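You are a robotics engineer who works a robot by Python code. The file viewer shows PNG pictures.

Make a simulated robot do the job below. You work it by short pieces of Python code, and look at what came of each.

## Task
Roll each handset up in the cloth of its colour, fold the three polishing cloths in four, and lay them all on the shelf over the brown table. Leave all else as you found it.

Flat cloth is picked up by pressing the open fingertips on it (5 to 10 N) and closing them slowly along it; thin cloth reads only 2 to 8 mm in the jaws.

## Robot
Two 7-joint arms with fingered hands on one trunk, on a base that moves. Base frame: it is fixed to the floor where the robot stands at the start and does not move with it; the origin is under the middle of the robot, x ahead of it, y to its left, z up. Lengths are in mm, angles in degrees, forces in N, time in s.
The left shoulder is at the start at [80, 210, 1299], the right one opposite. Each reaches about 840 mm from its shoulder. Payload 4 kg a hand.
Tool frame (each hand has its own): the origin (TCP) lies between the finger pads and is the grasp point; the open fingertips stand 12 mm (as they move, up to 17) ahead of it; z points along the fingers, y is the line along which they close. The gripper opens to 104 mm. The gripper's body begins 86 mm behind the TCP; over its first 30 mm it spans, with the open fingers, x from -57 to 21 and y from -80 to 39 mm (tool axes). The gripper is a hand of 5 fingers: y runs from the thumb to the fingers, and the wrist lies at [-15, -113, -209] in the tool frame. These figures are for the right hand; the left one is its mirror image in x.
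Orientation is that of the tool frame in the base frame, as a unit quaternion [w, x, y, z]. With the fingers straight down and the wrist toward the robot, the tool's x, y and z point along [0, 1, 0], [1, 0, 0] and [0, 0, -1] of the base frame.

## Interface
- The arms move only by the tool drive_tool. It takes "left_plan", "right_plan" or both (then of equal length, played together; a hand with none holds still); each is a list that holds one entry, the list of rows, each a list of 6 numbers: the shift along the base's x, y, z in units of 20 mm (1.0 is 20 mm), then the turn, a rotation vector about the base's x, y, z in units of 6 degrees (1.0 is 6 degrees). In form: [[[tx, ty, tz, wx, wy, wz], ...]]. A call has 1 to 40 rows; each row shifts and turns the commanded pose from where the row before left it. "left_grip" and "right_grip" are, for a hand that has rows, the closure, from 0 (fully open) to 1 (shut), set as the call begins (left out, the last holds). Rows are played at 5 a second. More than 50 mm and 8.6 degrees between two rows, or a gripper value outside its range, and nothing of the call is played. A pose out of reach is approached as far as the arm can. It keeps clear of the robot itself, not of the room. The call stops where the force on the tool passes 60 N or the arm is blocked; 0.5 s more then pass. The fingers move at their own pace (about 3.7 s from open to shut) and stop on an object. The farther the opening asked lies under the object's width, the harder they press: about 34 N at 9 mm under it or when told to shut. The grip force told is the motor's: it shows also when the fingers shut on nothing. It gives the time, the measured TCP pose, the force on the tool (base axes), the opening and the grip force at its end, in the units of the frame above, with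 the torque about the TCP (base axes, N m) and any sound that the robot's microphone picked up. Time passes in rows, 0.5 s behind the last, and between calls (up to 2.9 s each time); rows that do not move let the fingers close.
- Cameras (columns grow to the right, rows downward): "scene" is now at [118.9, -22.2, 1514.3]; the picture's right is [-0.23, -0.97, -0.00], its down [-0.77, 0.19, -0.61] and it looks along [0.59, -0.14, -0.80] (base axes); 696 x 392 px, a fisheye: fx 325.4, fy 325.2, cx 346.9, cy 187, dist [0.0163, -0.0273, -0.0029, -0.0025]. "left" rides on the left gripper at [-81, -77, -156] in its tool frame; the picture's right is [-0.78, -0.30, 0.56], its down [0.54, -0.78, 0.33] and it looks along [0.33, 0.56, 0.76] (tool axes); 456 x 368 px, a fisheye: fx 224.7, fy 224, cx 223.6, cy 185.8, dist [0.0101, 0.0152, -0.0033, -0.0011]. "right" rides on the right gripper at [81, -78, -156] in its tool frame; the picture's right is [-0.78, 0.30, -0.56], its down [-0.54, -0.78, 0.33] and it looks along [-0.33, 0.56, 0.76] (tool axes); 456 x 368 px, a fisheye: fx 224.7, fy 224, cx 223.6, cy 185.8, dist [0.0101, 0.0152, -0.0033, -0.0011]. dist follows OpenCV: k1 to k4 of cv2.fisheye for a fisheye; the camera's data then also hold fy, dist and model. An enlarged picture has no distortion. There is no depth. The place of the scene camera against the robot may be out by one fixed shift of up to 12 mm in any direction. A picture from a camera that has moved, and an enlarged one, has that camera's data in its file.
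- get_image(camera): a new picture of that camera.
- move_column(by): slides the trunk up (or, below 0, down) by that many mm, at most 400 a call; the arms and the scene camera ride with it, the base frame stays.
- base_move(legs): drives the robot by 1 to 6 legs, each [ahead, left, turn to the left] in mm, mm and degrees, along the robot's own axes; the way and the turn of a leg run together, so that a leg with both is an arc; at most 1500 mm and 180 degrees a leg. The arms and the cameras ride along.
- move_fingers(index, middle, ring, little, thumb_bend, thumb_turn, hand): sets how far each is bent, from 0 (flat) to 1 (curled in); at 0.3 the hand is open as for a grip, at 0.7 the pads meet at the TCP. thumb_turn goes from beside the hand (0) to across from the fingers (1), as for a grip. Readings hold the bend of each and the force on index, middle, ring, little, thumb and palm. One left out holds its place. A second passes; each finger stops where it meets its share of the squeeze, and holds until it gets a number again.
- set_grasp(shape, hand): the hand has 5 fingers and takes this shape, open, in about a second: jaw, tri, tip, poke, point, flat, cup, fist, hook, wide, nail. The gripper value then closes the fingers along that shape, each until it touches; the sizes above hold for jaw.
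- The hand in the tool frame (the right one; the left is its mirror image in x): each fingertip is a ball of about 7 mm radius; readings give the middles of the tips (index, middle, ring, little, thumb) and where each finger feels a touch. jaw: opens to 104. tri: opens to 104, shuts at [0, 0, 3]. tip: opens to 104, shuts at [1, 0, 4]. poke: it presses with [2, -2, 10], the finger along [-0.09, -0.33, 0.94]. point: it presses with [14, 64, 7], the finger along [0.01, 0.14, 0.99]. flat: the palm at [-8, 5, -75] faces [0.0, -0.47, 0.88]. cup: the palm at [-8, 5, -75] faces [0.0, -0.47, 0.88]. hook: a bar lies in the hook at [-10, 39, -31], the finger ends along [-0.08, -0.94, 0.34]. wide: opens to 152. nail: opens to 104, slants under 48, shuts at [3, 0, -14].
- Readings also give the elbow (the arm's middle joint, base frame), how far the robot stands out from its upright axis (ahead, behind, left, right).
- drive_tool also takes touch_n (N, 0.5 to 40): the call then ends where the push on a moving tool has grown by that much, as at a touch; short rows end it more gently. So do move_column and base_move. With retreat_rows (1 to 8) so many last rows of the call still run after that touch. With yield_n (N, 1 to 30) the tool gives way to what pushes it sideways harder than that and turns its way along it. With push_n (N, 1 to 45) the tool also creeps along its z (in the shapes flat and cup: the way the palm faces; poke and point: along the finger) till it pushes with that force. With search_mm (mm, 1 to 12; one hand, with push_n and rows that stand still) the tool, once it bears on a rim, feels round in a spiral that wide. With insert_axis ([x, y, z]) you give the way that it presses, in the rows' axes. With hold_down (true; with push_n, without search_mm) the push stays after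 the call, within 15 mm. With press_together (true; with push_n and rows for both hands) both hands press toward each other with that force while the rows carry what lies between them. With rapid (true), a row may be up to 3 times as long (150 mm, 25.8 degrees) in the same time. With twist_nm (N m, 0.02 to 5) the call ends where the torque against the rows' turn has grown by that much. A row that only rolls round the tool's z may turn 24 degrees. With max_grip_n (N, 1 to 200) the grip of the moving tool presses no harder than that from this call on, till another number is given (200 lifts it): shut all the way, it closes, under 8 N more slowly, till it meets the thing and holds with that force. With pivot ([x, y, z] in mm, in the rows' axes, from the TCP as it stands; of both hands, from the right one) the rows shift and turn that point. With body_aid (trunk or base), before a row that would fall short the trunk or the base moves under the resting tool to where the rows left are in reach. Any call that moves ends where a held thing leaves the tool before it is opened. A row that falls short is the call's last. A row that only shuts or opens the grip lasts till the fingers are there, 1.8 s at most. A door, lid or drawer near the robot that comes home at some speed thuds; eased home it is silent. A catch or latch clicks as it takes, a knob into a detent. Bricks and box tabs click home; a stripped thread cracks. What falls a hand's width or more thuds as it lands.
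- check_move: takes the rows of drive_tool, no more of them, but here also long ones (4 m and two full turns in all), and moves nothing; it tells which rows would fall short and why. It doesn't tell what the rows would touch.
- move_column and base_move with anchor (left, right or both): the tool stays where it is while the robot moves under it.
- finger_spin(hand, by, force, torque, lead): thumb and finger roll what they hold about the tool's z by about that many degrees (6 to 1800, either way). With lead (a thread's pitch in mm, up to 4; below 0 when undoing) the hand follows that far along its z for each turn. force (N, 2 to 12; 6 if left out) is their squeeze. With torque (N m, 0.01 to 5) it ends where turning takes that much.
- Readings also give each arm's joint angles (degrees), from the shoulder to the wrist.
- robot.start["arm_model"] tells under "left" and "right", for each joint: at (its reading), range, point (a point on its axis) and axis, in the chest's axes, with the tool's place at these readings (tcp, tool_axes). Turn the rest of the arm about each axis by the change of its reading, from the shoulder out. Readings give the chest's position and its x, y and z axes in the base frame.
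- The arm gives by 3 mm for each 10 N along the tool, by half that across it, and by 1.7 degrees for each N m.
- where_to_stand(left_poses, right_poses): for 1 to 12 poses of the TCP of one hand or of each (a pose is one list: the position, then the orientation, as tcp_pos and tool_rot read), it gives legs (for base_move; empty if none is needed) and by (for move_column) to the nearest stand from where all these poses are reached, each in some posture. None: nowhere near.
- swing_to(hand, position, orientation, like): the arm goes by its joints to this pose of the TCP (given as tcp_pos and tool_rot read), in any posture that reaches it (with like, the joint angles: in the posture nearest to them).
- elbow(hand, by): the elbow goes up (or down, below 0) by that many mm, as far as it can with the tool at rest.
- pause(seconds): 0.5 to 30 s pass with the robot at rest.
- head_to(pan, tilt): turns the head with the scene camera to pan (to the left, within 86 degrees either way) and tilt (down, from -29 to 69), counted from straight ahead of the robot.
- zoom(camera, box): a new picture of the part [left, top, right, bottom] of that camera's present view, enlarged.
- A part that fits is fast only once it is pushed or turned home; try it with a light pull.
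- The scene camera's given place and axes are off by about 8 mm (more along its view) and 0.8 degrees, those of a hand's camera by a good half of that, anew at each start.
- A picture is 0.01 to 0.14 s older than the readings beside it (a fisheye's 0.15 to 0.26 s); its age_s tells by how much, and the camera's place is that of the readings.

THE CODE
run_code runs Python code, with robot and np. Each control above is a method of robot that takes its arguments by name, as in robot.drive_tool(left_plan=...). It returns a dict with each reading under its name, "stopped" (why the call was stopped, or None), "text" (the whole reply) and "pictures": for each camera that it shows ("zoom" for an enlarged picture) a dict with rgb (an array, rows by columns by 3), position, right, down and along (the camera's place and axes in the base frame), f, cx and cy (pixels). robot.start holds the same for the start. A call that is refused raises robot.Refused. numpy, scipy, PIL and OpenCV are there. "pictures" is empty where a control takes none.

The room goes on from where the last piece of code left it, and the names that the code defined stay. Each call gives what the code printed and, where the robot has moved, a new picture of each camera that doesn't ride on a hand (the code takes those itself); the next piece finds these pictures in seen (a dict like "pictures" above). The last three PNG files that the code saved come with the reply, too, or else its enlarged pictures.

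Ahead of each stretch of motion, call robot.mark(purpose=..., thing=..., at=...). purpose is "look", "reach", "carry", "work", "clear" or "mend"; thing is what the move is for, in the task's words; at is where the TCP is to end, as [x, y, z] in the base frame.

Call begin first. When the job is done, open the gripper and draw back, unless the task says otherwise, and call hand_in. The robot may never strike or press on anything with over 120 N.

Request:
begin()

```text
The code runs in /workdir/runs/start0.
t: 0.0
left_tcp_pos: [574.7, 4.6, 1054.4]
left_tool_rot: [0.0, 0.707, 0.707, 0.0]
left_wrist_force: [0.0, 0.0, 0.0]
left_ft_torque: [0.0, 0.0, 0.0]
left_grip_width: 103.7
left_finger_force: 0.1
left_shape: jaw
left_bend: [0.3, 0.3, 0.3, 0.3, 0.3, 0.97]
left_finger forces: [0.0, 0.0, 0.0, 0.1, 0.0, 0.0]
left_fingertips: [[-6.4, 58.2, 3.4], [10.8, 59.0, 3.6], [27.6, 60.1, -0.1], [43.3, 56.7, -19.2], [-0.2, -59.3, 2.3]]
left_joint angles: [-20.7, 44.5, -8.9, 82.5, -10.7, -93.4, 25.1]
left_elbow: [265.0, 144.0, 1071.0]
right_tcp_pos: [348.4, -350.3, 1045.0]
right_tool_rot: [0.0, 0.708, 0.707, 0.001]
right_wrist_force: [0.0, 0.0, 0.0]
right_ft_torque: [0.0, 0.0, 0.0]
right_grip_width: 103.7
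right_finger_force: 0.0
right_shape: jaw
right_bend: [0.3, 0.3, 0.3, 0.3, 0.3, 0.97]
right_finger forces: [0.0, 0.0, 0.0, 0.1, 0.1, 0.1]
right_fingertips: [[6.1, 58.2, 3.5], [-10.5, 59.9, 3.4], [-27.8, 58.9, 0.3], [-42.6, 56.7, -18.7], [-0.1, -58.9, 1.9]]
right_joint angles: [93.5, 21.8, -53.7, 129.3, 39.9, -103.5, -13.4]
right_elbow: [58.0, -309.0, 1016.0]
trunk travel left (down, up): [-674.0, 166.0]
robot x, y, heading: [1.3, -1.3, 0.2]
stands out: [650.0, 270.0, 290.0, 410.0]
chest position: [2.7, -1.3, 1298.7]
chest axes: [[1.0, 0.0, -0.0021], [0.0, 1.0, 0.001], [0.0021, -0.001, 1.0]]
head pan, tilt: [-13.6, 52.6]
at 0 s; pictures: scene
```

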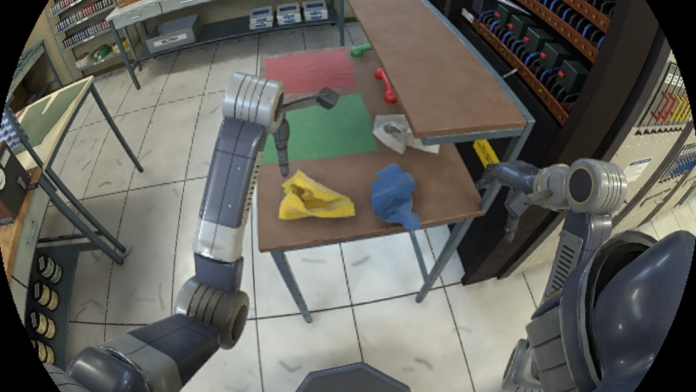

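```python
import numpy as np, json, os
from PIL import Image
print(robot.start.keys())
print(robot.start['arm_model'])
p=robot.start['pictures']['scene']
print({k:v for k,v in p.items() if k!='rgb'})
r=robot.zoom(camera='scene',box=[230,0,550,260])
print(r['text'])
print({k:v for k,v in r['pictures']['zoom'].items() if k!='rgb'})
print(os.getcwd(), os.listdir('.'))
```

```text
dict_keys(['stopped', 'text', 't', 'left_tcp_pos', 'left_tool_rot', 'left_wrist_force', 'left_ft_torque', 'left_grip_width', 'left_finger_force', 'left_shape', 'left_bend', 'left_finger forces', 'left_fingertips', 'left_joint angles', 'left_elbow', 'right_tcp_pos', 'right_tool_rot', 'right_wrist_force', 'right_ft_torque', 'right_grip_width', 'right_finger_force', 'right_shape', 'right_bend', 'right_finger forces', 'right_fingertips', 'right_joint angles', 'right_elbow', 'trunk travel left (down, up)', 'robot x, y, heading', 'stands out', 'chest position', 'chest axes', 'head pan, tilt', 'pictures', 'arm_model'])
{'left': {'at': [-20.67, 44.47, -8.91, 82.51, -10.71, -93.43, 25.06], 'range': [[-107.0, 107.0], [-66.0, 124.0], [-147.0, 147.0], [2.0, 147.0], [-164.0, 164.0], [-115.0, 115.0], [-172.0, 172.0]], 'point': [[77.1, 211.4, 70.0], [77.3, 211.3, 0.0], [136.4, 189.0, -64.0], [262.3, 144.8, -227.4], [316.5, 108.1, -154.4], [456.0, 22.0, -33.0], [498.3, 21.9, -88.8]], 'axis': [[-0.0021, 0.001, 1.0], [-0.353, -0.9356, 0.0002], [-0.6569, 0.248, 0.712], [-0.4519, -0.8854, -0.1086], [-0.684, 0.4221, -0.595], [-0.3376, -0.9062, -0.2547], [-0.6046, 0.0013, 0.7965]], 'slides': [False, False, False, False, False, False, False], 'tcp': [570.2, 6.7, -241.8], 'tool_axes': [[0.0003, 1.0, -0.0015], [1.0, -0.0003, 0.0035], [0.0035, -0.0015, -1.0]]}, 'right': {'at': [93.45, 21.82, -53.67, 129.26, 39.91, -103.51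, -13.44], 'range': [[-107.0, 107.0], [-66.0, 124.0], [-147.0, 147.0], [2.0, 147.0], [-164.0, 164.0], [-115.0, 115.0], [-172.0, 172.0]], 'point': [[77.1, -208.6, 70.5], [77.3, -208.7, 0.5], [75.4, -242.2, -83.1], [55.7, -308.4, -282.4], [104.8, -316.8, -197.9], [229.2, -363.1, -43.0], [271.7, -363.2, -98.6]], 'axis': [[0.0021, -0.001, -1.0], [-0.9982, 0.0602, -0.0022], [-0.0204, -0.372, -0.928], [-0.637, -0.7106, 0.2989], [0.6096, -0.227, 0.7595], [-0.1859, -0.9723, -0.1415], [0.6069, -0.0004, -0.7948]], 'slides': [False, False, False, False, False, False, False], 'tcp': [344.0, -348.2, -251.5], 'tool_axes': [[0.0012, 1.0, 0.0004], [1.0, -0.0012, 0.0064], [0.0064, 0.0004, -1.0]]}}
{'position': array([ 118.9,  -22.2, 1514.3]), 'right': array([-2.346e-01, -9.721e-01, -5.000e-04]), 'down': array([-0.7733,  0.1869, -0.6059]), 'along': array([ 0.5891, -0.1418, -0.7956]), 'f': 325.4, 'cx': 346.9, 'cy': 187.0, 'fy': 325.2, 'dist': array([ 0.0163, -0.0273, -0.0029, -0.0025]), 'model': 'fisheye', 'age_s': 0.211}
1.69 times; it has an f, cx and cy of its own
{'position': array([ 118.9,  -22.2, 1514.3]), 'right': array([-2.346e-01, -9.721e-01, -5.000e-04]), 'down': array([-0.7733,  0.1869, -0.6059]), 'along': array([ 0.5891, -0.1418, -0.7956]), 'f': 549.3, 'cx': 233.7, 'cy': 488.2, 'age_s': 0.211}
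/workdir/runs/start0 ['now.json', '.link', '.new', '.mark', '.shown', 'printed.txt', 'pics']
at 0 s; pictures: 002_zoom.png
```

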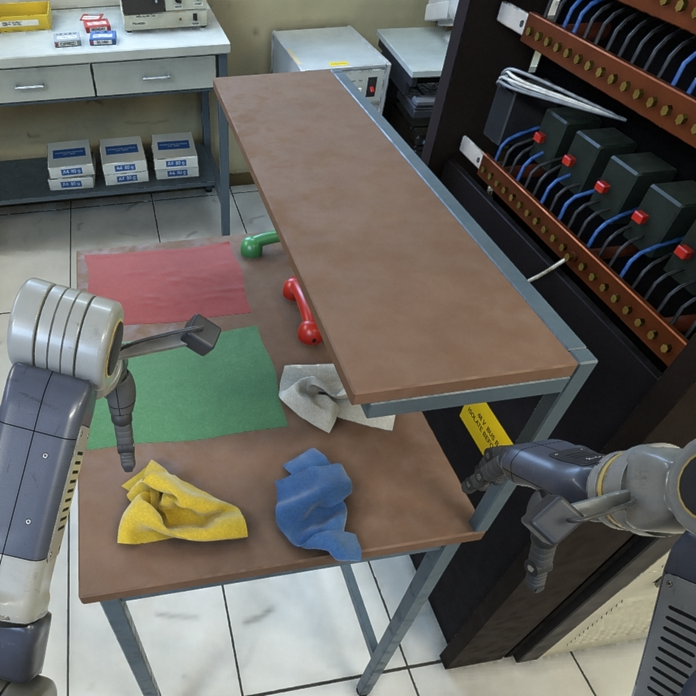

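```python
import cv2
def ray(p,u,v):
    if p.get('model')=='fisheye':
        K=np.array([[p['f'],0,p['cx']],[0,p['fy'],p['cy']],[0,0,1.]])
        xd=(u-p['cx'])/p['f']; yd=(v-p['cy'])/p['fy']
        td=np.hypot(xd,yd); t=td; k=p['dist']
        for _ in range(20):
            f=t*(1+k[0]*t**2+k[1]*t**4+k[2]*t**6+k[3]*t**8)-td
            df=1+3*k[0]*t**2+5*k[1]*t**4+7*k[2]*t**6+9*k[3]*t**8
            t-=f/df
        s=np.sin(t)/td if td>1e-9 else 1
        c=np.array([xd*s,yd*s,np.cos(t)])
    else:
        c=np.array([(u-p['cx'])/p['f'],(v-p['cy'])/p['f'],1.])
    d=c[0]*np.array(p['right'])+c[1]*np.array(p['down'])+c[2]*np.array(p['along'])
    return d/np.linalg.norm(d)
def onz(p,u,v,z):
    d=ray(p,u,v); o=np.array(p['position']); return o+d*(z-o[2])/d[2]
def proj(p,P):
    P=np.asarray(P,float); q=P-np.array(p['position'])
    x=q@np.array(p['right']); y=q@np.array(p['down']); z=q@np.array(p['along'])
    if p.get('model')=='fisheye':
        r=np.hypot(x,y); t=np.arctan2(r,z); k=p['dist']
        td=t*(1+k[0]*t**2+k[1]*t**4+k[2]*t**6+k[3]*t**8)
        s=td/np.maximum(r,1e-9)
        return np.stack([p['cx']+p['f']*x*s,p['cy']+p['fy']*y*s],-1)
    return np.stack([p['cx']+p['f']*x/z,p['cy']+p['f']*y/z],-1)
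def tri(obs):
    A=np.zeros((3,3));b=np.zeros(3)
    for p,u,v in obs:
        d=ray(p,u,v);M=np.eye(3)-np.outer(d,d);A+=M;b+=M@np.array(p['position'])
    X=np.linalg.solve(A,b)
    return X,[float(np.linalg.norm(np.cross(X-np.array(p['position']),ray(p,u,v)))) for p,u,v in obs]
np.set_printoptions(precision=1,suppress=True)
Z0=r['pictures']['zoom']; S0=p
Z1=robot.zoom(camera='scene',box=[260,140,440,250])['pictures']['zoom']
Z2=robot.zoom(camera='scene',box=[340,30,450,160])['pictures']['zoom']
Z3=robot.zoom(camera='scene',box=[245,35,395,175])['pictures']['zoom']
```

```text
at 0 s; pictures: 003_zoom.png, 004_zoom.png, 005_zoom.png
```

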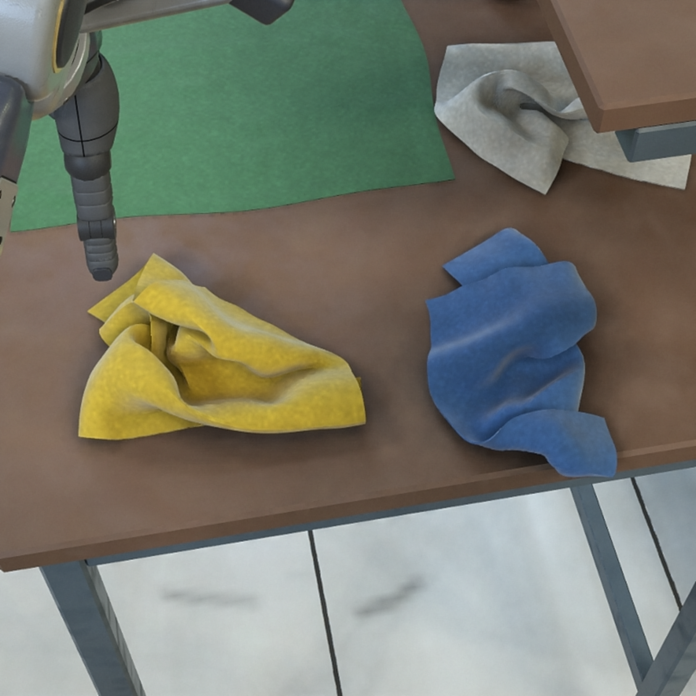

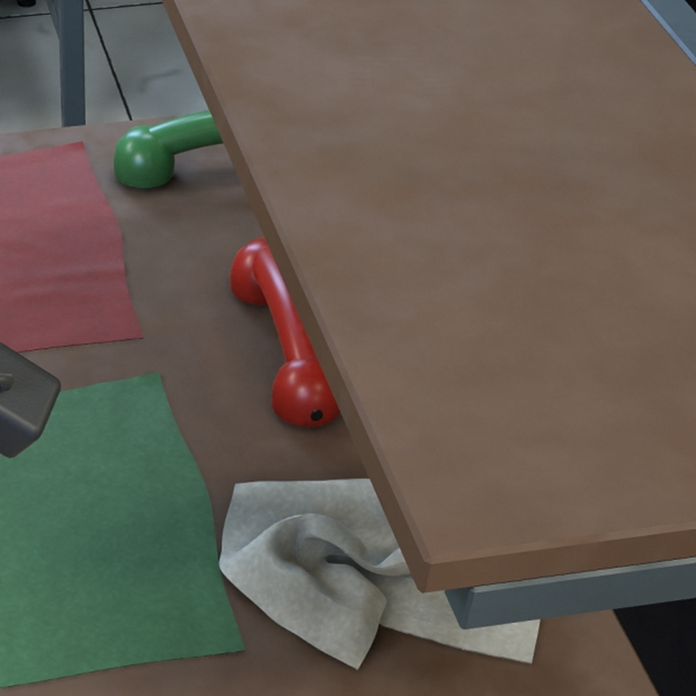

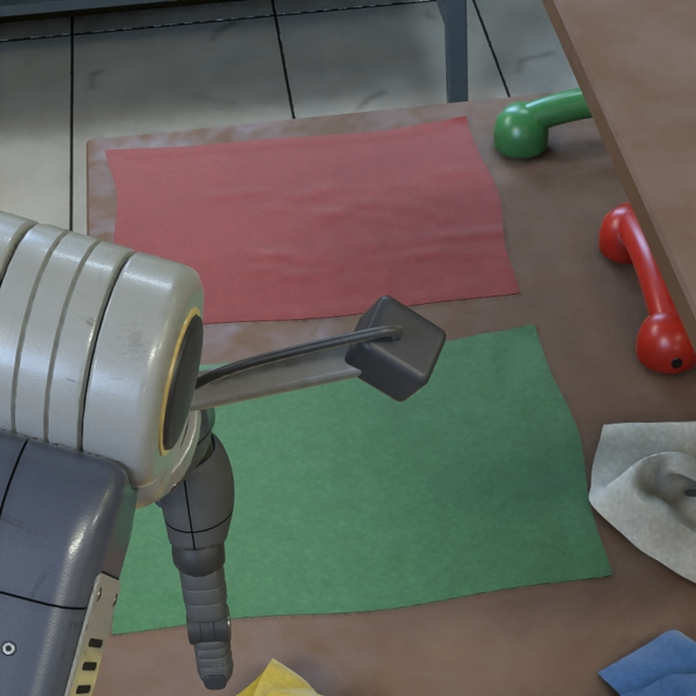

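```python
L0=robot.get_image(camera='left')['pictures']['left']
R0=robot.get_image(camera='right')['pictures']['right']
for n,q in (('L0',L0),('R0',R0)):
    Image.fromarray(q['rgb']).resize((912,736),Image.LANCZOS).save(n+'.png')
    print({k:v for k,v in q.items() if k!='rgb'})
```

```text
{'position': array([ 497.3,  -77.4, 1210.1]), 'right': array([-0.3, -0.8, -0.6]), 'down': array([-0.8,  0.5, -0.3]), 'along': array([ 0.6,  0.3, -0.8]), 'f': 224.7, 'cx': 223.6, 'cy': 185.8, 'fy': 224.0, 'dist': array([ 0.,  0., -0., -0.]), 'model': 'fisheye', 'age_s': 0.183}
{'position': array([ 270.9, -269.9, 1200.6]), 'right': array([ 0.3, -0.8,  0.6]), 'down': array([-0.8, -0.5, -0.3]), 'along': array([ 0.6, -0.3, -0.8]), 'f': 224.7, 'cx': 223.6, 'cy': 185.8, 'fy': 224.0, 'dist': array([ 0.,  0., -0., -0.]), 'model': 'fisheye', 'age_s': 0.223}
at 0 s; pictures: L0.png, R0.png
```

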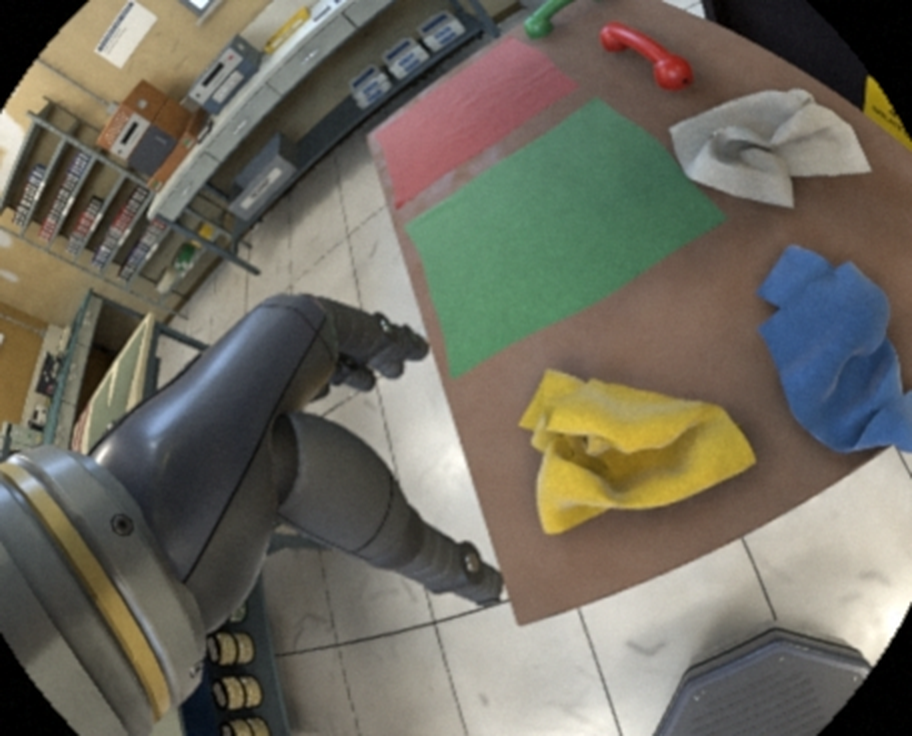

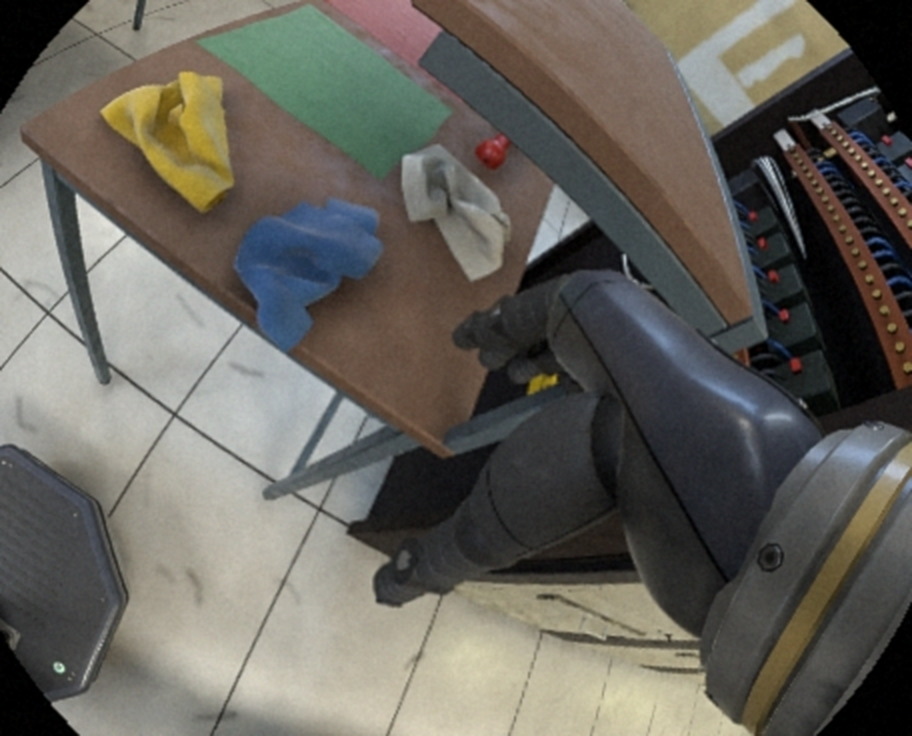

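```python
def h(u,v): return ((u+.5)/2-.5,(v+.5)/2-.5)
print('near-left corner',tri([(Z0,80,596),(L0,*h(519,621)),(R0,*h(22,133))]))
print('green near right',tri([(Z3,611,575),(L0,*h(725,216)),(R0,*h(381,179))]))
print('green far right',tri([(Z3,535,325),(L0,*h(598,98)),(R0,*h(454,113))]))
print('green near left',tri([(Z3,112,634),(L0,*h(453,377)),(R0,*h(196,41))]))
print('red near right',tri([(Z3,520,293),(L0,*h(579,88))]))
print('near-right corner',tri([(Z0,480,533),(R0,*h(449,452))]))
print('shelf near-left top',tri([(Z2,428,562),(R0,*h(414,0))]))
print('shelf near-right top',tri([(Z0,577,365),(R0,*h(752,325))]))
for z in (700,720,740,760):
    print(z,[onz(Z0,*q,z) for q in [(80,596),(480,533),(77,254)]])
```

```text
near-left corner (array([498.5, 109.8, 823.4]), [5.902691696102538, 6.585820791653035, 6.730513231943556])
green near right (array([ 737.5, -254.6,  828.8]), [11.408156825072435, 7.592858518710509, 4.3754085109775875])
green far right (array([1011.5, -273.1,  831. ]), [12.769172205286177, 9.136368224105897, 3.836331379534122])
green near left (array([748.7,  75.3, 844.6]), [3.987712269409927, 5.343067768913413, 3.6707209264839173])
red near right (array([1384.2, -371.8,  602.2]), [6.306136854768554, 6.306136854768674])
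near-right corner (array([ 416.1, -419.7,  916.7]), [0.30584511304672285, 0.30584511304679896])
shelf near-left top (array([ 477.2, -226.8, 1137.3]), [6.645214698187724, 6.6452146981876385])
shelf near-right top (array([ 469.2, -470.1, 1139.5]), [1.3883963676059308, 1.3883963676059285])
700 [array([566.8, 126.4, 700. ]), array([ 524.3, -564. ,  700. ]), array([1613.3,   62.4,  700. ])]
720 [array([555.8, 122.8, 720. ]), array([ 514.4, -550.7,  720. ]), array([1576.6,   60.4,  720. ])]
740 [array([544.8, 119.1, 740. ]), array([ 504.4, -537.4,  740. ]), array([1539.9,   58.3,  740. ])]
760 [array([533.8, 115.5, 760. ]), array([ 494.5, -524.1,  760. ]), array([1503.2,   56.2,  760. ])]
at 0 s; pictures: none, as the robot has not moved
```

```python
from PIL import ImageDraw
def ortho(p,z,x0,x1,y0,y1,s=1.0,grid=50,name=None,pts=None):
    # picture: up = +x, left = +y
    xs=np.arange(x1,x0,-1/s); ys=np.arange(y1,y0,-1/s)
    X,Y=np.meshgrid(xs,ys,indexing='ij')
    P=np.stack([X,Y,np.full_like(X,z)],-1)
    uv=proj(p,P).astype(np.float32)
    im=cv2.remap(p['rgb'],uv[...,0],uv[...,1],cv2.INTER_CUBIC)
    I=Image.fromarray(im); d=ImageDraw.Draw(I,'RGBA')
    if grid:
        for x in range(int(np.ceil(x0/grid))*grid,int(x1)+1,grid):
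            v=(x1-x)*s; d.line([(0,v),(I.width,v)],fill=(255,255,255,50)); d.text((2,v-10),str(x),fill=(255,255,0,255))
        for y in range(int(np.ceil(y0/grid))*grid,int(y1)+1,grid):
            u=(y1-y)*s; d.line([(u,0),(u,I.height)],fill=(255,255,255,50)); d.text((u+2,2),str(y),fill=(255,255,0,255))
    if pts is not None:
        for q in pts:
            u=(y1-q[1])*s; v=(x1-q[0])*s; d.ellipse([u-3,v-3,u+3,v+3],outline=(255,0,255,255))
    if name: I.save(name)
    return I
ortho(Z0,832,400,1450,-600,200,s=0.9,name='o0.png')
ortho(L0,832,400,1450,-600,200,s=0.9,name='o1.png')
ortho(R0,832,400,1450,-600,200,s=0.9,name='o2.png')
for q in [(213,78),(331,70),(577,365),(354,393)]: print(onz(Z0,*q,1138))
```

```text
[1408.  -290.6 1138. ]
[1397.6 -535.7 1138. ]
[ 470.1 -473.3 1138. ]
[ 484.9 -233.1 1138. ]
at 0 s; pictures: o0.png, o1.png, o2.png
```

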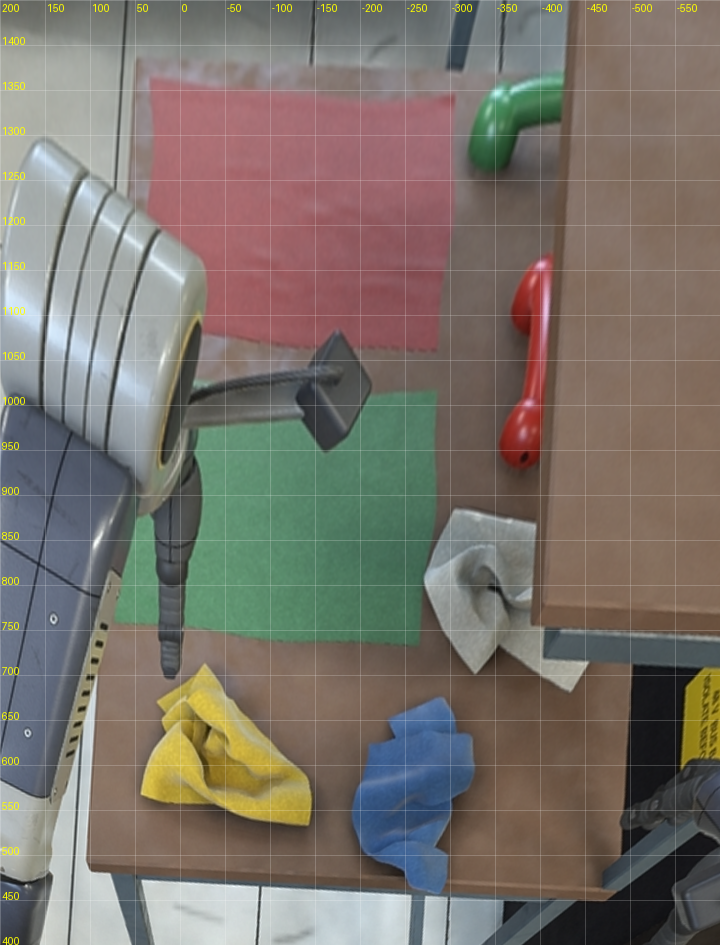

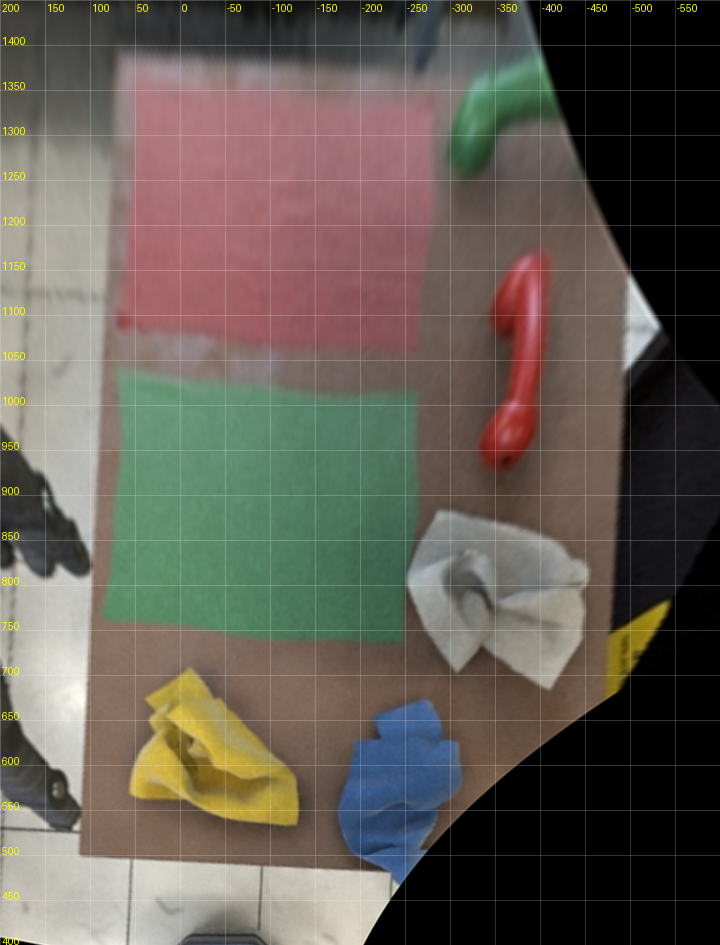

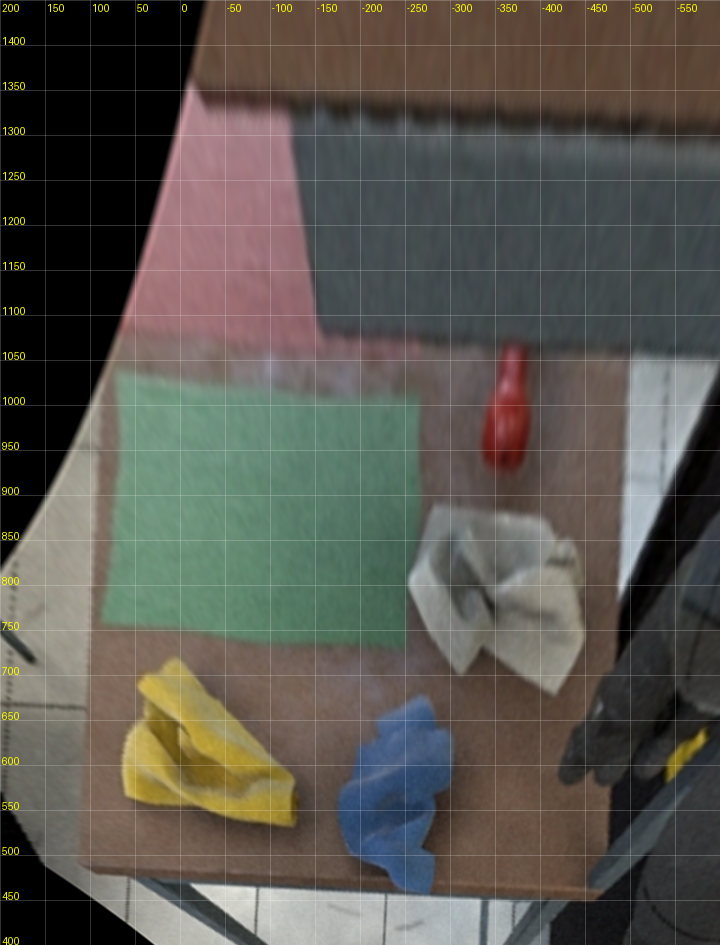

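```python
for n,q in dict(lt_leg=(143,171),lt_leg2=(124,264),lt_leg3=(128,250),bench_leg=(140,88),tbl_legNL=(309,322),tbl_legNR=(419,301),base_front_l=(310,373),base_front_r=(360,363),lowshelf=(68,265)).items():
    print(n,onz(S0,*q,0))
ortho(S0,0,-300,2600,-900,1700,s=0.33,grid=200,name='floor.png')
Za=robot.zoom(camera='scene',box=[0,40,260,300])['pictures']['zoom']
Image.fromarray(Za['rgb']).save('za.png')
```

```text
lt_leg [1716.2 1072.9    0. ]
lt_leg2 [ 995.5 1109.7   -0. ]
lt_leg3 [1087.3 1089.8    0. ]
bench_leg [2901.4 1391.1    0. ]
tbl_legNL [512.6  65.1   0. ]
tbl_legNR [ 485.2 -468.1    0. ]
base_front_l [272.3 109.4   0. ]
base_front_r [ 269.  -117.7    0. ]
lowshelf [1044.9 1632.9    0. ]
at 0 s; pictures: floor.png, za.png
```

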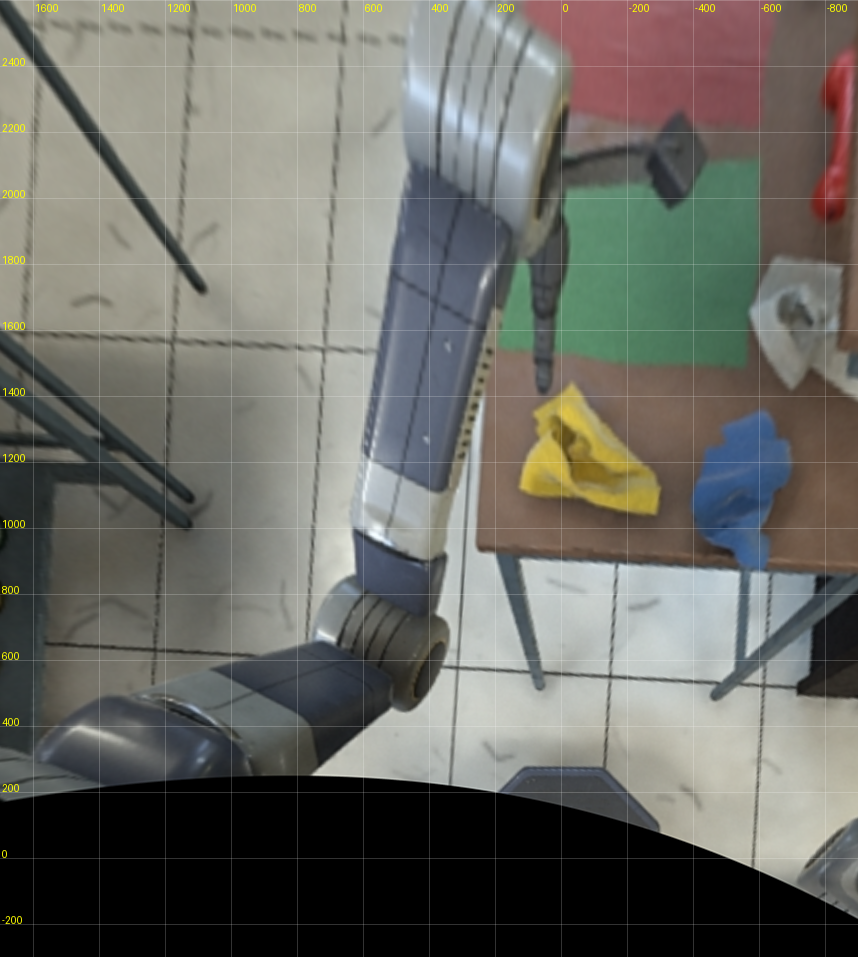

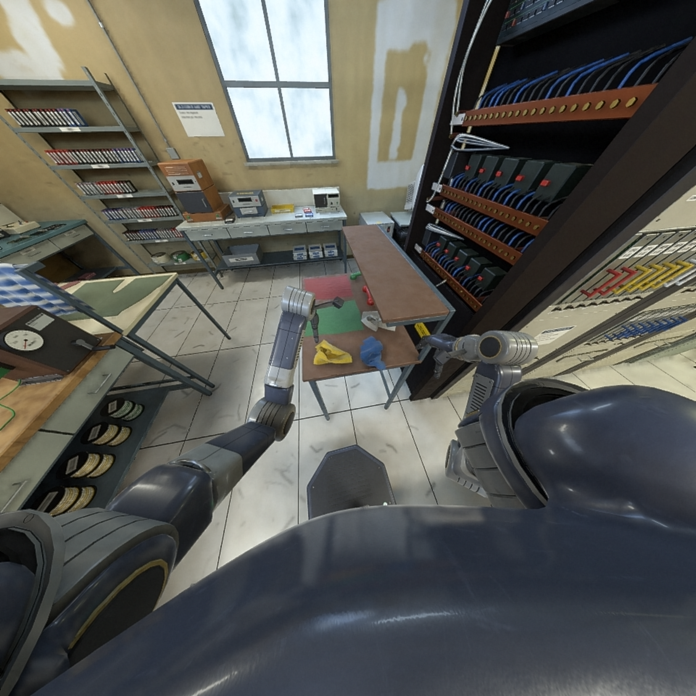

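```python
from scipy.spatial.transform import Rotation as Rot, Slerp
AM=robot.start['arm_model']
def q2R(q): return Rot.from_quat([q[1],q[2],q[3],q[0]])
def R2q(R):
    q=R.as_quat(); return [float(q[3]),float(q[0]),float(q[1]),float(q[2])]
def fk(hand,q):
    m=AM[hand]; R=np.eye(3); t=np.zeros(3); pts=[]; axs=[]
    for i in range(7):
        a=np.array(m['axis'][i]); a=a/np.linalg.norm(a); p=np.array(m['point'][i])
        pts.append(R@p+t); axs.append(R@a)
        Ri=Rot.from_rotvec(a*np.radians(q[i]-m['at'][i])).as_matrix()
        t=t+R@(p-Ri@p); R=R@Ri
    return R@np.array(m['tcp'])+t, R@np.array(m['tool_axes']).T, np.array(pts), np.array(axs)
def twist_leg(dx,dy,dth):
    th=np.radians(dth)
    if abs(th)<1e-6: return [dx,dy,dth]
    V=np.array([[np.sin(th),-(1-np.cos(th))],[1-np.cos(th),np.sin(th)]])/th
    a=np.linalg.solve(V,[dx,dy]); return [float(a[0]),float(a[1]),float(dth)]
def leg_to(cur,tgt):
    c,s=np.cos(np.radians(cur[2])),np.sin(np.radians(cur[2]))
    d=np.array(tgt[:2])-np.array(cur[:2])
    return twist_leg(c*d[0]+s*d[1],-s*d[0]+c*d[1],tgt[2]-cur[2])
cur=robot.start['robot x, y, heading']
leg=leg_to(cur,[1243,425,-93.2]); print(leg)
for f in np.linspace(0,1,11):
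    th=np.radians(leg[2]*f)+1e-9
    V=np.array([[np.sin(th),-(1-np.cos(th))],[1-np.cos(th),np.sin(th)]])/th
    p=V@np.array(leg[:2])*f; Rm=np.array([[np.cos(th),-np.sin(th)],[np.sin(th),np.cos(th)]])
    print(round(f,1),p,'dist leg',round(np.hypot(*(p-[512,65]))),'Ltip',p+Rm@[650,5],'Rtip',p+Rm@[425,-405])
```

```text
[610.9355867201531, 1337.3797977522465, -93.4]
0.0 [0. 0.] dist leg 516 Ltip [650.   5.] Rtip [ 425. -405.]
0.1 [ 71.7 128.2] dist leg 445 Ltip [713.9  27.6] Rtip [ 425.3 -340.4]
0.2 [163.3 243. ] dist leg 392 Ltip [780.6  39.6] Rtip [ 436.1 -276.8]
0.3 [272.2 341.5] dist leg 366 Ltip [848.4  40.5] Rtip [ 457.1 -215.7]
0.4 [395.7 421. ] dist leg 374 Ltip [915.4  30.5] Rtip [ 487.8 -158.9]
0.5 [530.5 479.3] dist leg 415 Ltip [979.9   9.7] Rtip [ 527.2 -107.7]
0.6 [673. 515.] dist leg 478 Ltip [1040.2  -21.3] Rtip [574.5 -63.7]
0.7 [819.3 527.2] dist leg 555 Ltip [1094.7  -61.6] Rtip [628.2 -27.9]
0.8 [965.7 515.4] dist leg 639 Ltip [1141.9 -110.3] Rtip [687.   -1.3]
0.9 [1108.3  480. ] dist leg 726 Ltip [1180.5 -166. ] Rtip [749.4  15.4]
1.0 [1243.2  422. ] dist leg 814 Ltip [1209.6 -227.2] Rtip [813.7  21.7]
at 0 s; pictures: none, as the robot has not moved
```

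```python
robot.mark(purpose='reach',thing='red handset',at=[1211,-150,1054])
S=robot.base_move(legs=[[leg[0]*.35,leg[1]*.35,leg[2]*.35]])
print(S['stopped'],S['robot x, y, heading'],S['left_tcp_pos'],S['right_tcp_pos'])
```

```text
None [331.4, 384.7, -32.6] [820.0, 79.9, 1054.1] [438.5, -98.0, 1044.9]
at 4 s; pictures: scene
```

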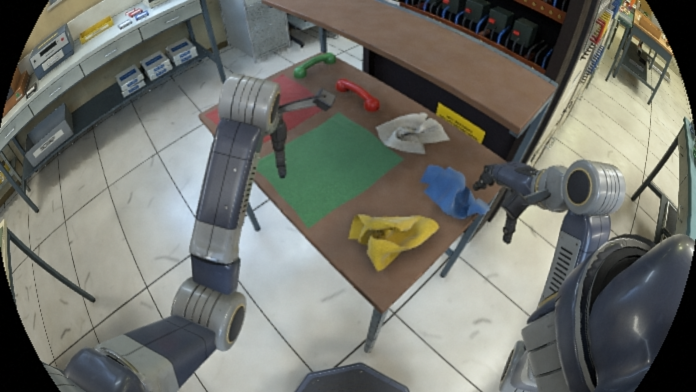

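```python
S1=seen['scene']
B1=robot.zoom(camera='scene',box=[270,30,420,140])['pictures']['zoom']
B2=robot.zoom(camera='scene',box=[330,100,520,310])['pictures']['zoom']
leg2=leg_to(S['robot x, y, heading'],[1243,428,-93.2]); print(leg2)
S=robot.base_move(legs=[leg2])
print(S['stopped'],S['robot x, y, heading'],S['left_tcp_pos'],S['right_tcp_pos'])
```

```text
[394.8785555091873, 871.2907292720686, -60.6]
None [1240.4, 424.0, -93.4] [1210.1, -151.4, 1054.1] [869.4, 95.7, 1044.9]
at 9 s; pictures: scene, 011_zoom.png, 012_zoom.png
```

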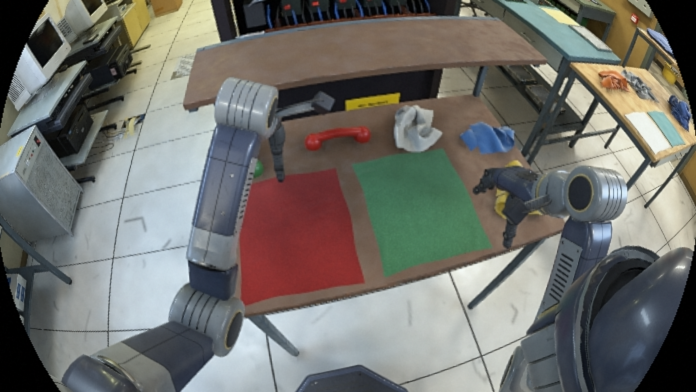

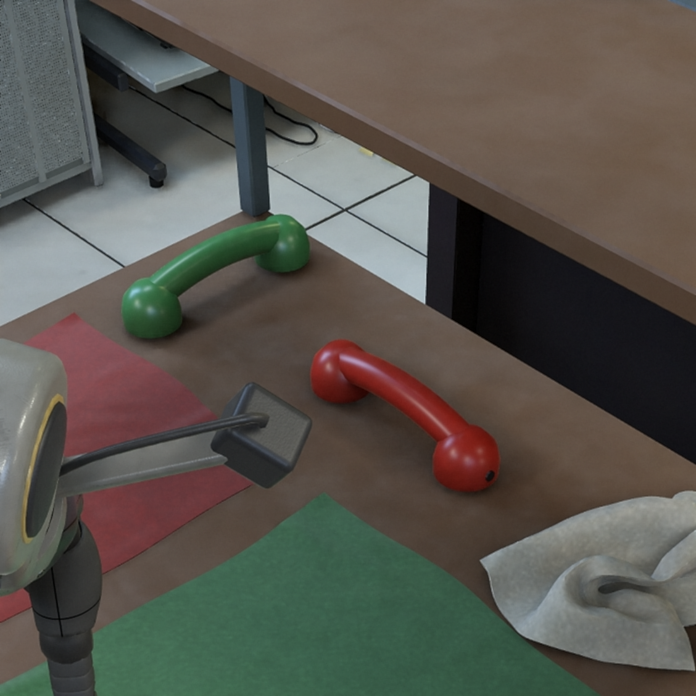

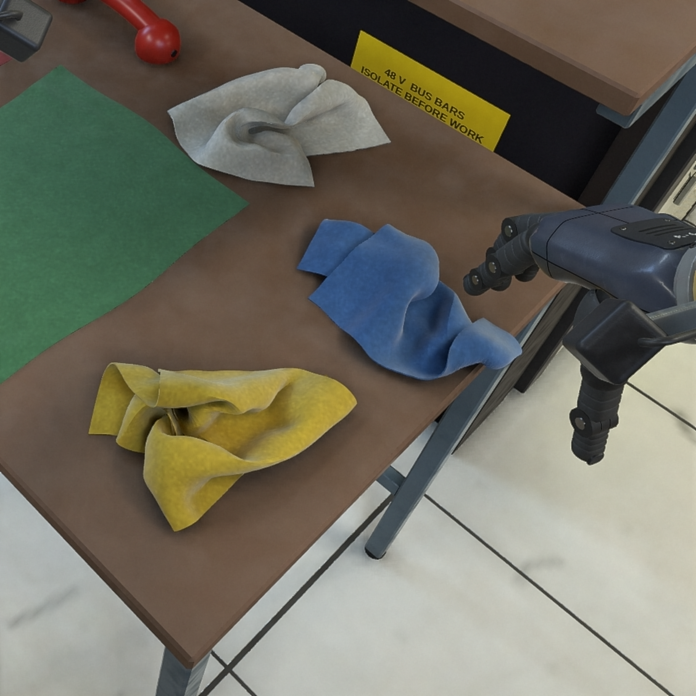

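```python
S2=seen['scene']
def zoom(box,cam='scene',name=None):
    q=robot.zoom(camera=cam,box=[float(b) for b in box])['pictures']['zoom']
    if name: Image.fromarray(q['rgb']).save(name)
    return q
def snap(cam,name=None,s=2):
    q=robot.get_image(camera=cam)['pictures'][cam]
    if name: Image.fromarray(q['rgb']).resize((int(q['rgb'].shape[1]*s),int(q['rgb'].shape[0]*s)),Image.LANCZOS).save(name)
    return q
C1=zoom([230,90,510,320],name='C1.png')
C2=zoom([295,100,385,170],name='C2.png')
L2=snap('left','L2.png'); R2=snap('right')
```

```text
at 9 s; pictures: C1.png, C2.png, L2.png
```

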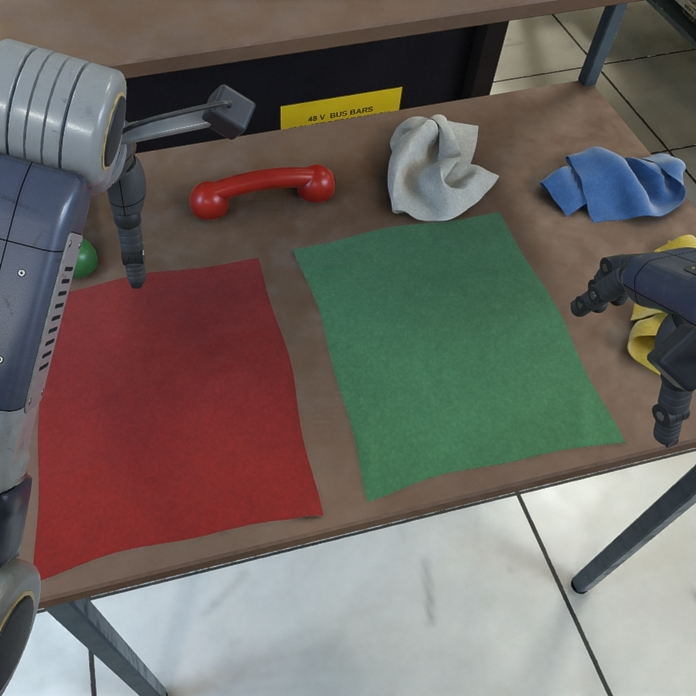

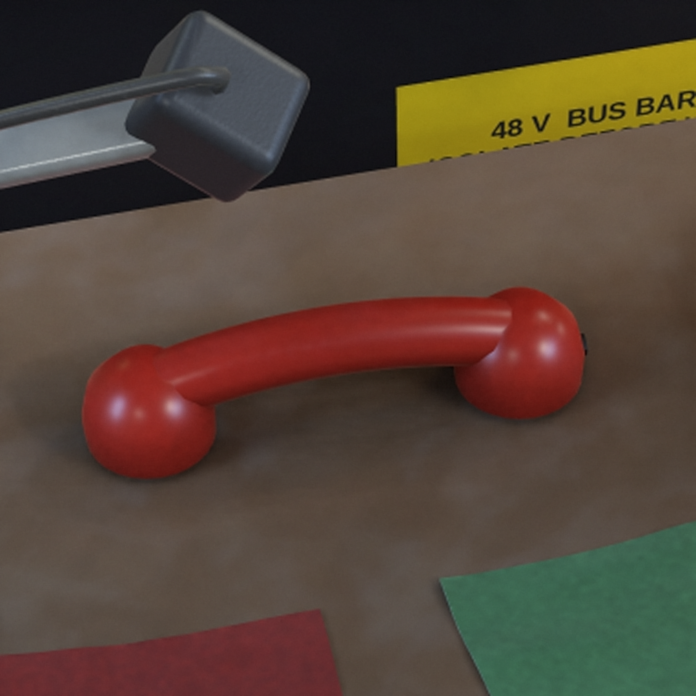

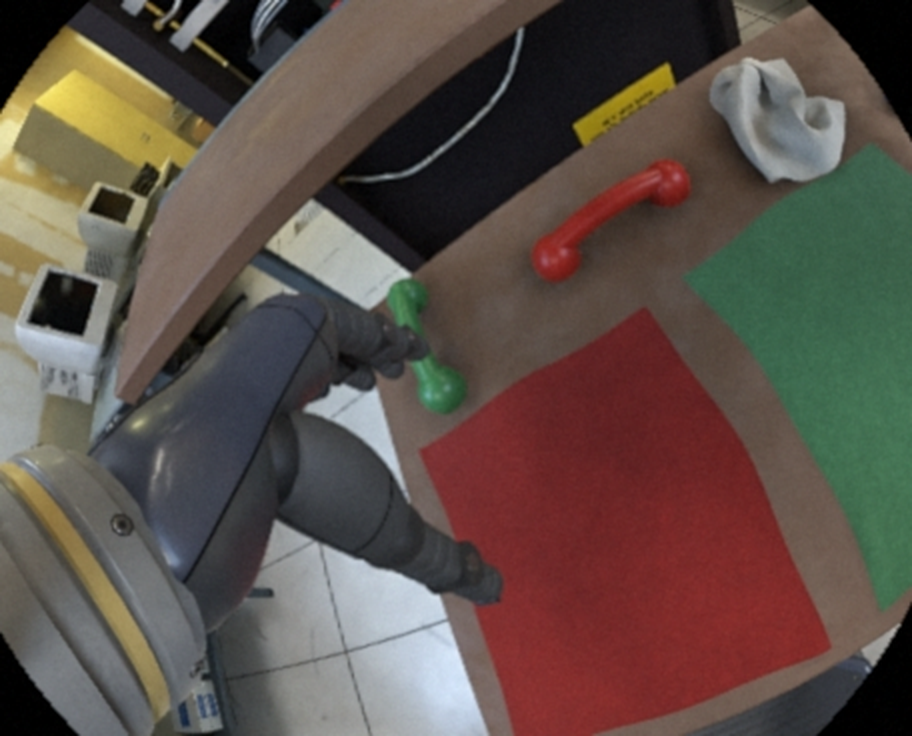

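```python
from scipy.optimize import least_squares
OBS={
'G_FR':[('scene',Z3,535,325),('scene',Z2,159,373),('left',L0,*h(598,98)),('right',R0,*h(454,113)),('scene',B1,324,493),('scene',B2,61,66),('scene',C1,293,249),('scene',C2,440,578),('left',L2,*h(681,277))],
'G_NR':[('scene',Z3,611,575),('scene',Z1,454,179),('left',L0,*h(725,216)),('right',R0,*h(381,179)),('scene',B2,249,203),('scene',C1,498,212),('left',L2,*h(872,143))],
'G_NL':[('scene',Z3,112,634),('scene',Z1,11,231),('left',L0,*h(453,377)),('right',R0,*h(196,41)),('scene',C1,625,442)],
'G_FL':[('left',L0,*h(407,229)),('right',R0,*h(312,5)),('scene',C1,369,502),('left',L2,*h(881,612))],
'R_NR':[('scene',Z3,520,293),('scene',Z2,142,338),('left',L0,*h(579,88)),('scene',C1,258,259),('scene',C2,320,609),('left',L2,*h(646,307))],
'R_FR':[('scene',Z3,467,116),('scene',Z2,83,142),('scene',B1,75,313),('left',L2,*h(420,450)),('left',L0,*h(513,37))],
'R_NL':[('scene',C1,323,516),('left',L2,*h(831,648)),('left',L0,*h(397,207))],
}
CAL={c:np.zeros(6) for c in ('scene','left','right')}
def corr(p,cam,cal=None):
    c=CAL[cam] if cal is None else cal
    A=np.array([p['right'],p['down'],p['along']]).T
    U,_,Vt=np.linalg.svd(A); A=U@Vt
    B=A@Rot.from_rotvec(np.radians(c[3:])).as_matrix()
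    q=dict(p); q['position']=np.array(p['position'])+A@c[:3]; q['right'],q['down'],q['along']=B.T
    return q
def ba(OBS,extra=None):
    names=list(OBS)
    def res(x):
        cal={'scene':x[0:6],'left':x[6:12],'right':x[12:18]}; zt=x[18]; out=[]
        for i,n in enumerate(names):
            P=np.array([x[19+2*i],x[20+2*i],zt])
            for cam,p,u,v in OBS[n]:
                q=corr(p,cam,cal[cam]); e=proj(q,P)-[u,v]
                out+=list(e/(0.7 if p.get('model') else 1.5))
        out+=list(x[0:3]/7)+list(x[3:6]/0.6)
        for k in (6,12): out+=list(x[k:k+3]/3)+list(x[k+3:k+6]/0.35)
        if extra: out+=extra(x)
        return np.array(out)
    x0=np.r_[np.zeros(18),832,np.concatenate([onz(*OBS[n][0][1:],832)[:2] for n in names])]
    s=least_squares(res,x0,loss='soft_l1')
    return s,names
s,names=ba(OBS); x=s.x
np.set_printoptions(precision=2,suppress=True)
print(x[:6],x[6:12],x[12:18],x[18]); print(dict(zip(names,x[19:].reshape(-1,2).round(1).tolist()))); print(np.sqrt(np.mean(s.fun**2)),np.abs(s.fun).max())
print(np.sqrt(np.diag(np.linalg.inv(s.jac.T@s.jac)))[:21])
Image.fromarray(R2['rgb']).resize((912,736),Image.LANCZOS).save('R2.png')
```

```text
[ 0.04 -4.97  5.33 -0.29 -0.63  0.04] [-0.52  5.54 -4.42  0.39  0.2   0.24] [ 1.43  1.5   2.46 -0.25  0.35 -0.09] 819.6155271284896
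{'G_FR': [1028.2, -277.0], 'G_NR': [745.0, -257.6], 'G_NL': [772.6, 84.5], 'G_FL': [1055.1, 66.6], 'R_NR': [1074.9, -275.8], 'R_FR': [1358.2, -295.9], 'R_NL': [1103.5, 66.9]}
0.9463670366140053 3.6877640914985528
[4.57 4.68 6.11 0.14 0.25 0.28 2.49 4.05 3.76 0.25 0.24 0.27 3.09 3.11
 3.9  0.29 0.33 0.28 5.31 1.76 1.35]
at 9 s; pictures: R2.png
```

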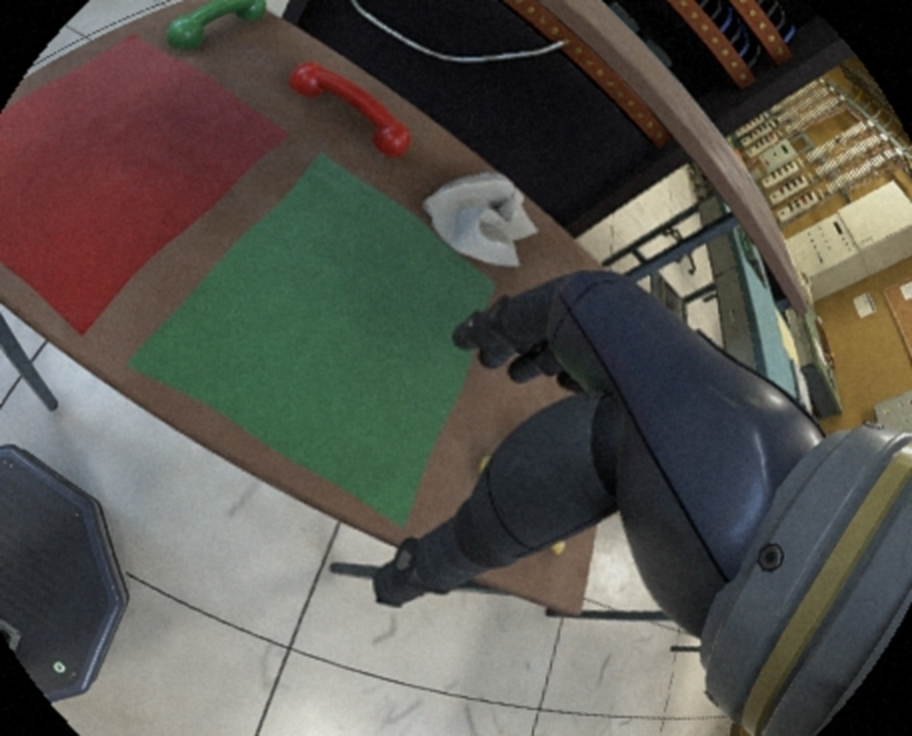

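```python
for n,q in dict(G_FR=(320,152),G_FL=(126,365),G_NL=(404,527),R_NR=(289,132),R_NL=(84,335),R_FR=(133,35)).items(): OBS[n].append(('right',R2,*h(*q)))
s,names=ba(OBS); x=s.x
print(x[:6],x[6:12],x[12:18],x[18]); print(dict(zip(names,x[19:].reshape(-1,2).round(1).tolist()))); print(np.sqrt(np.mean(s.fun**2)),np.abs(s.fun).max())
CAL={'scene':x[0:6].copy(),'left':x[6:12].copy(),'right':x[12:18].copy()}; ZT=float(x[18])
cs=lambda p:corr(p,'scene')
print('table corners',onz(cs(Z0),80,596,ZT),onz(cs(B2),191,660,ZT),onz(cs(Z0),77,254,ZT),onz(cs(Z3),88,141,ZT),onz(cs(Z0),480,533,ZT))
print('front edge',onz(cs(C1),50,596,ZT),onz(cs(C1),600,459,ZT))
print('shelf corner',tri([(cs(Z2),428,562),(cs(B2),637,96)]))
print('shelf far corner',tri([(cs(Z0),213,78),(corr(L2,'left'),*h(117,392)),(cs(S2),183,105)]))
print('red cups',tri([(cs(B1),467,459),(cs(C2),520,354),(cs(Z2),305,393),(corr(L2,'left'),*h(668,184))]),tri([(cs(B1),341,372),(cs(C2),148,412),(corr(L2,'left'),*h(556,258))]))
print('green cups',tri([(cs(B1),152,308),(cs(Z2),145,157),(corr(L2,'left'),*h(442,389))]),tri([(cs(B1),283,243),(corr(L2,'left'),*h(408,298))]))
print('red handle',tri([(cs(B1),402,388),(cs(C2),335,340),(corr(L2,'left'),*h(605,206))]))
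```

```text
[  2.97 -10.88   7.14  -0.34  -0.65  -0.24] [ 0.23  1.34 -7.07  0.3   0.17  0.01] [-1.21  1.42  0.67 -0.13  0.48  0.11] 826.5162379639993
{'G_FR': [1025.8, -277.0], 'G_NR': [744.9, -259.0], 'G_NL': [769.8, 80.6], 'G_FL': [1050.8, 64.1], 'R_NR': [1072.2, -275.6], 'R_FR': [1352.4, -294.3], 'R_NL': [1098.5, 63.4]}
1.0042413458217816 3.4689603805686278
table corners [505.04 106.66 826.52] [505.81 109.1  826.52] [1382.29   61.19  826.52] [1394.14   60.46  826.52] [ 472.98 -474.33  826.52]
front edge [1365.51   64.64  826.52] [805.53  89.98 826.52]
shelf corner (array([ 489.68, -228.93, 1143.24]), [0.7546510198779923, 0.754651019877988])
shelf far corner (array([1387.44, -275.71, 1142.01]), [2.037633027921023, 3.508363990514243, 2.01822517182565])
red cups (array([ 963.46, -367.73,  840.64]), [0.39364960362734913, 1.9417376944038884, 0.6764634480331122, 1.9109395325204341]) (array([1111.06, -379.63,  840.67]), [0.530369677598135, 1.6847620338603233, 2.118309099777954])
green cups (array([1291.38, -332.66,  841.07]), [1.9373547155746396, 0.42120734955751576, 1.5351552211303556]) (array([1282.02, -477.49,  843.16]), [1.216864296790614, 1.2168642967907652])
red handle (array([1037.71, -373.29,  865.11]), [0.18144021009038888, 2.0284686633179914, 2.1885744758697525])
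at 9 s; pictures: none, as the robot has not moved
```

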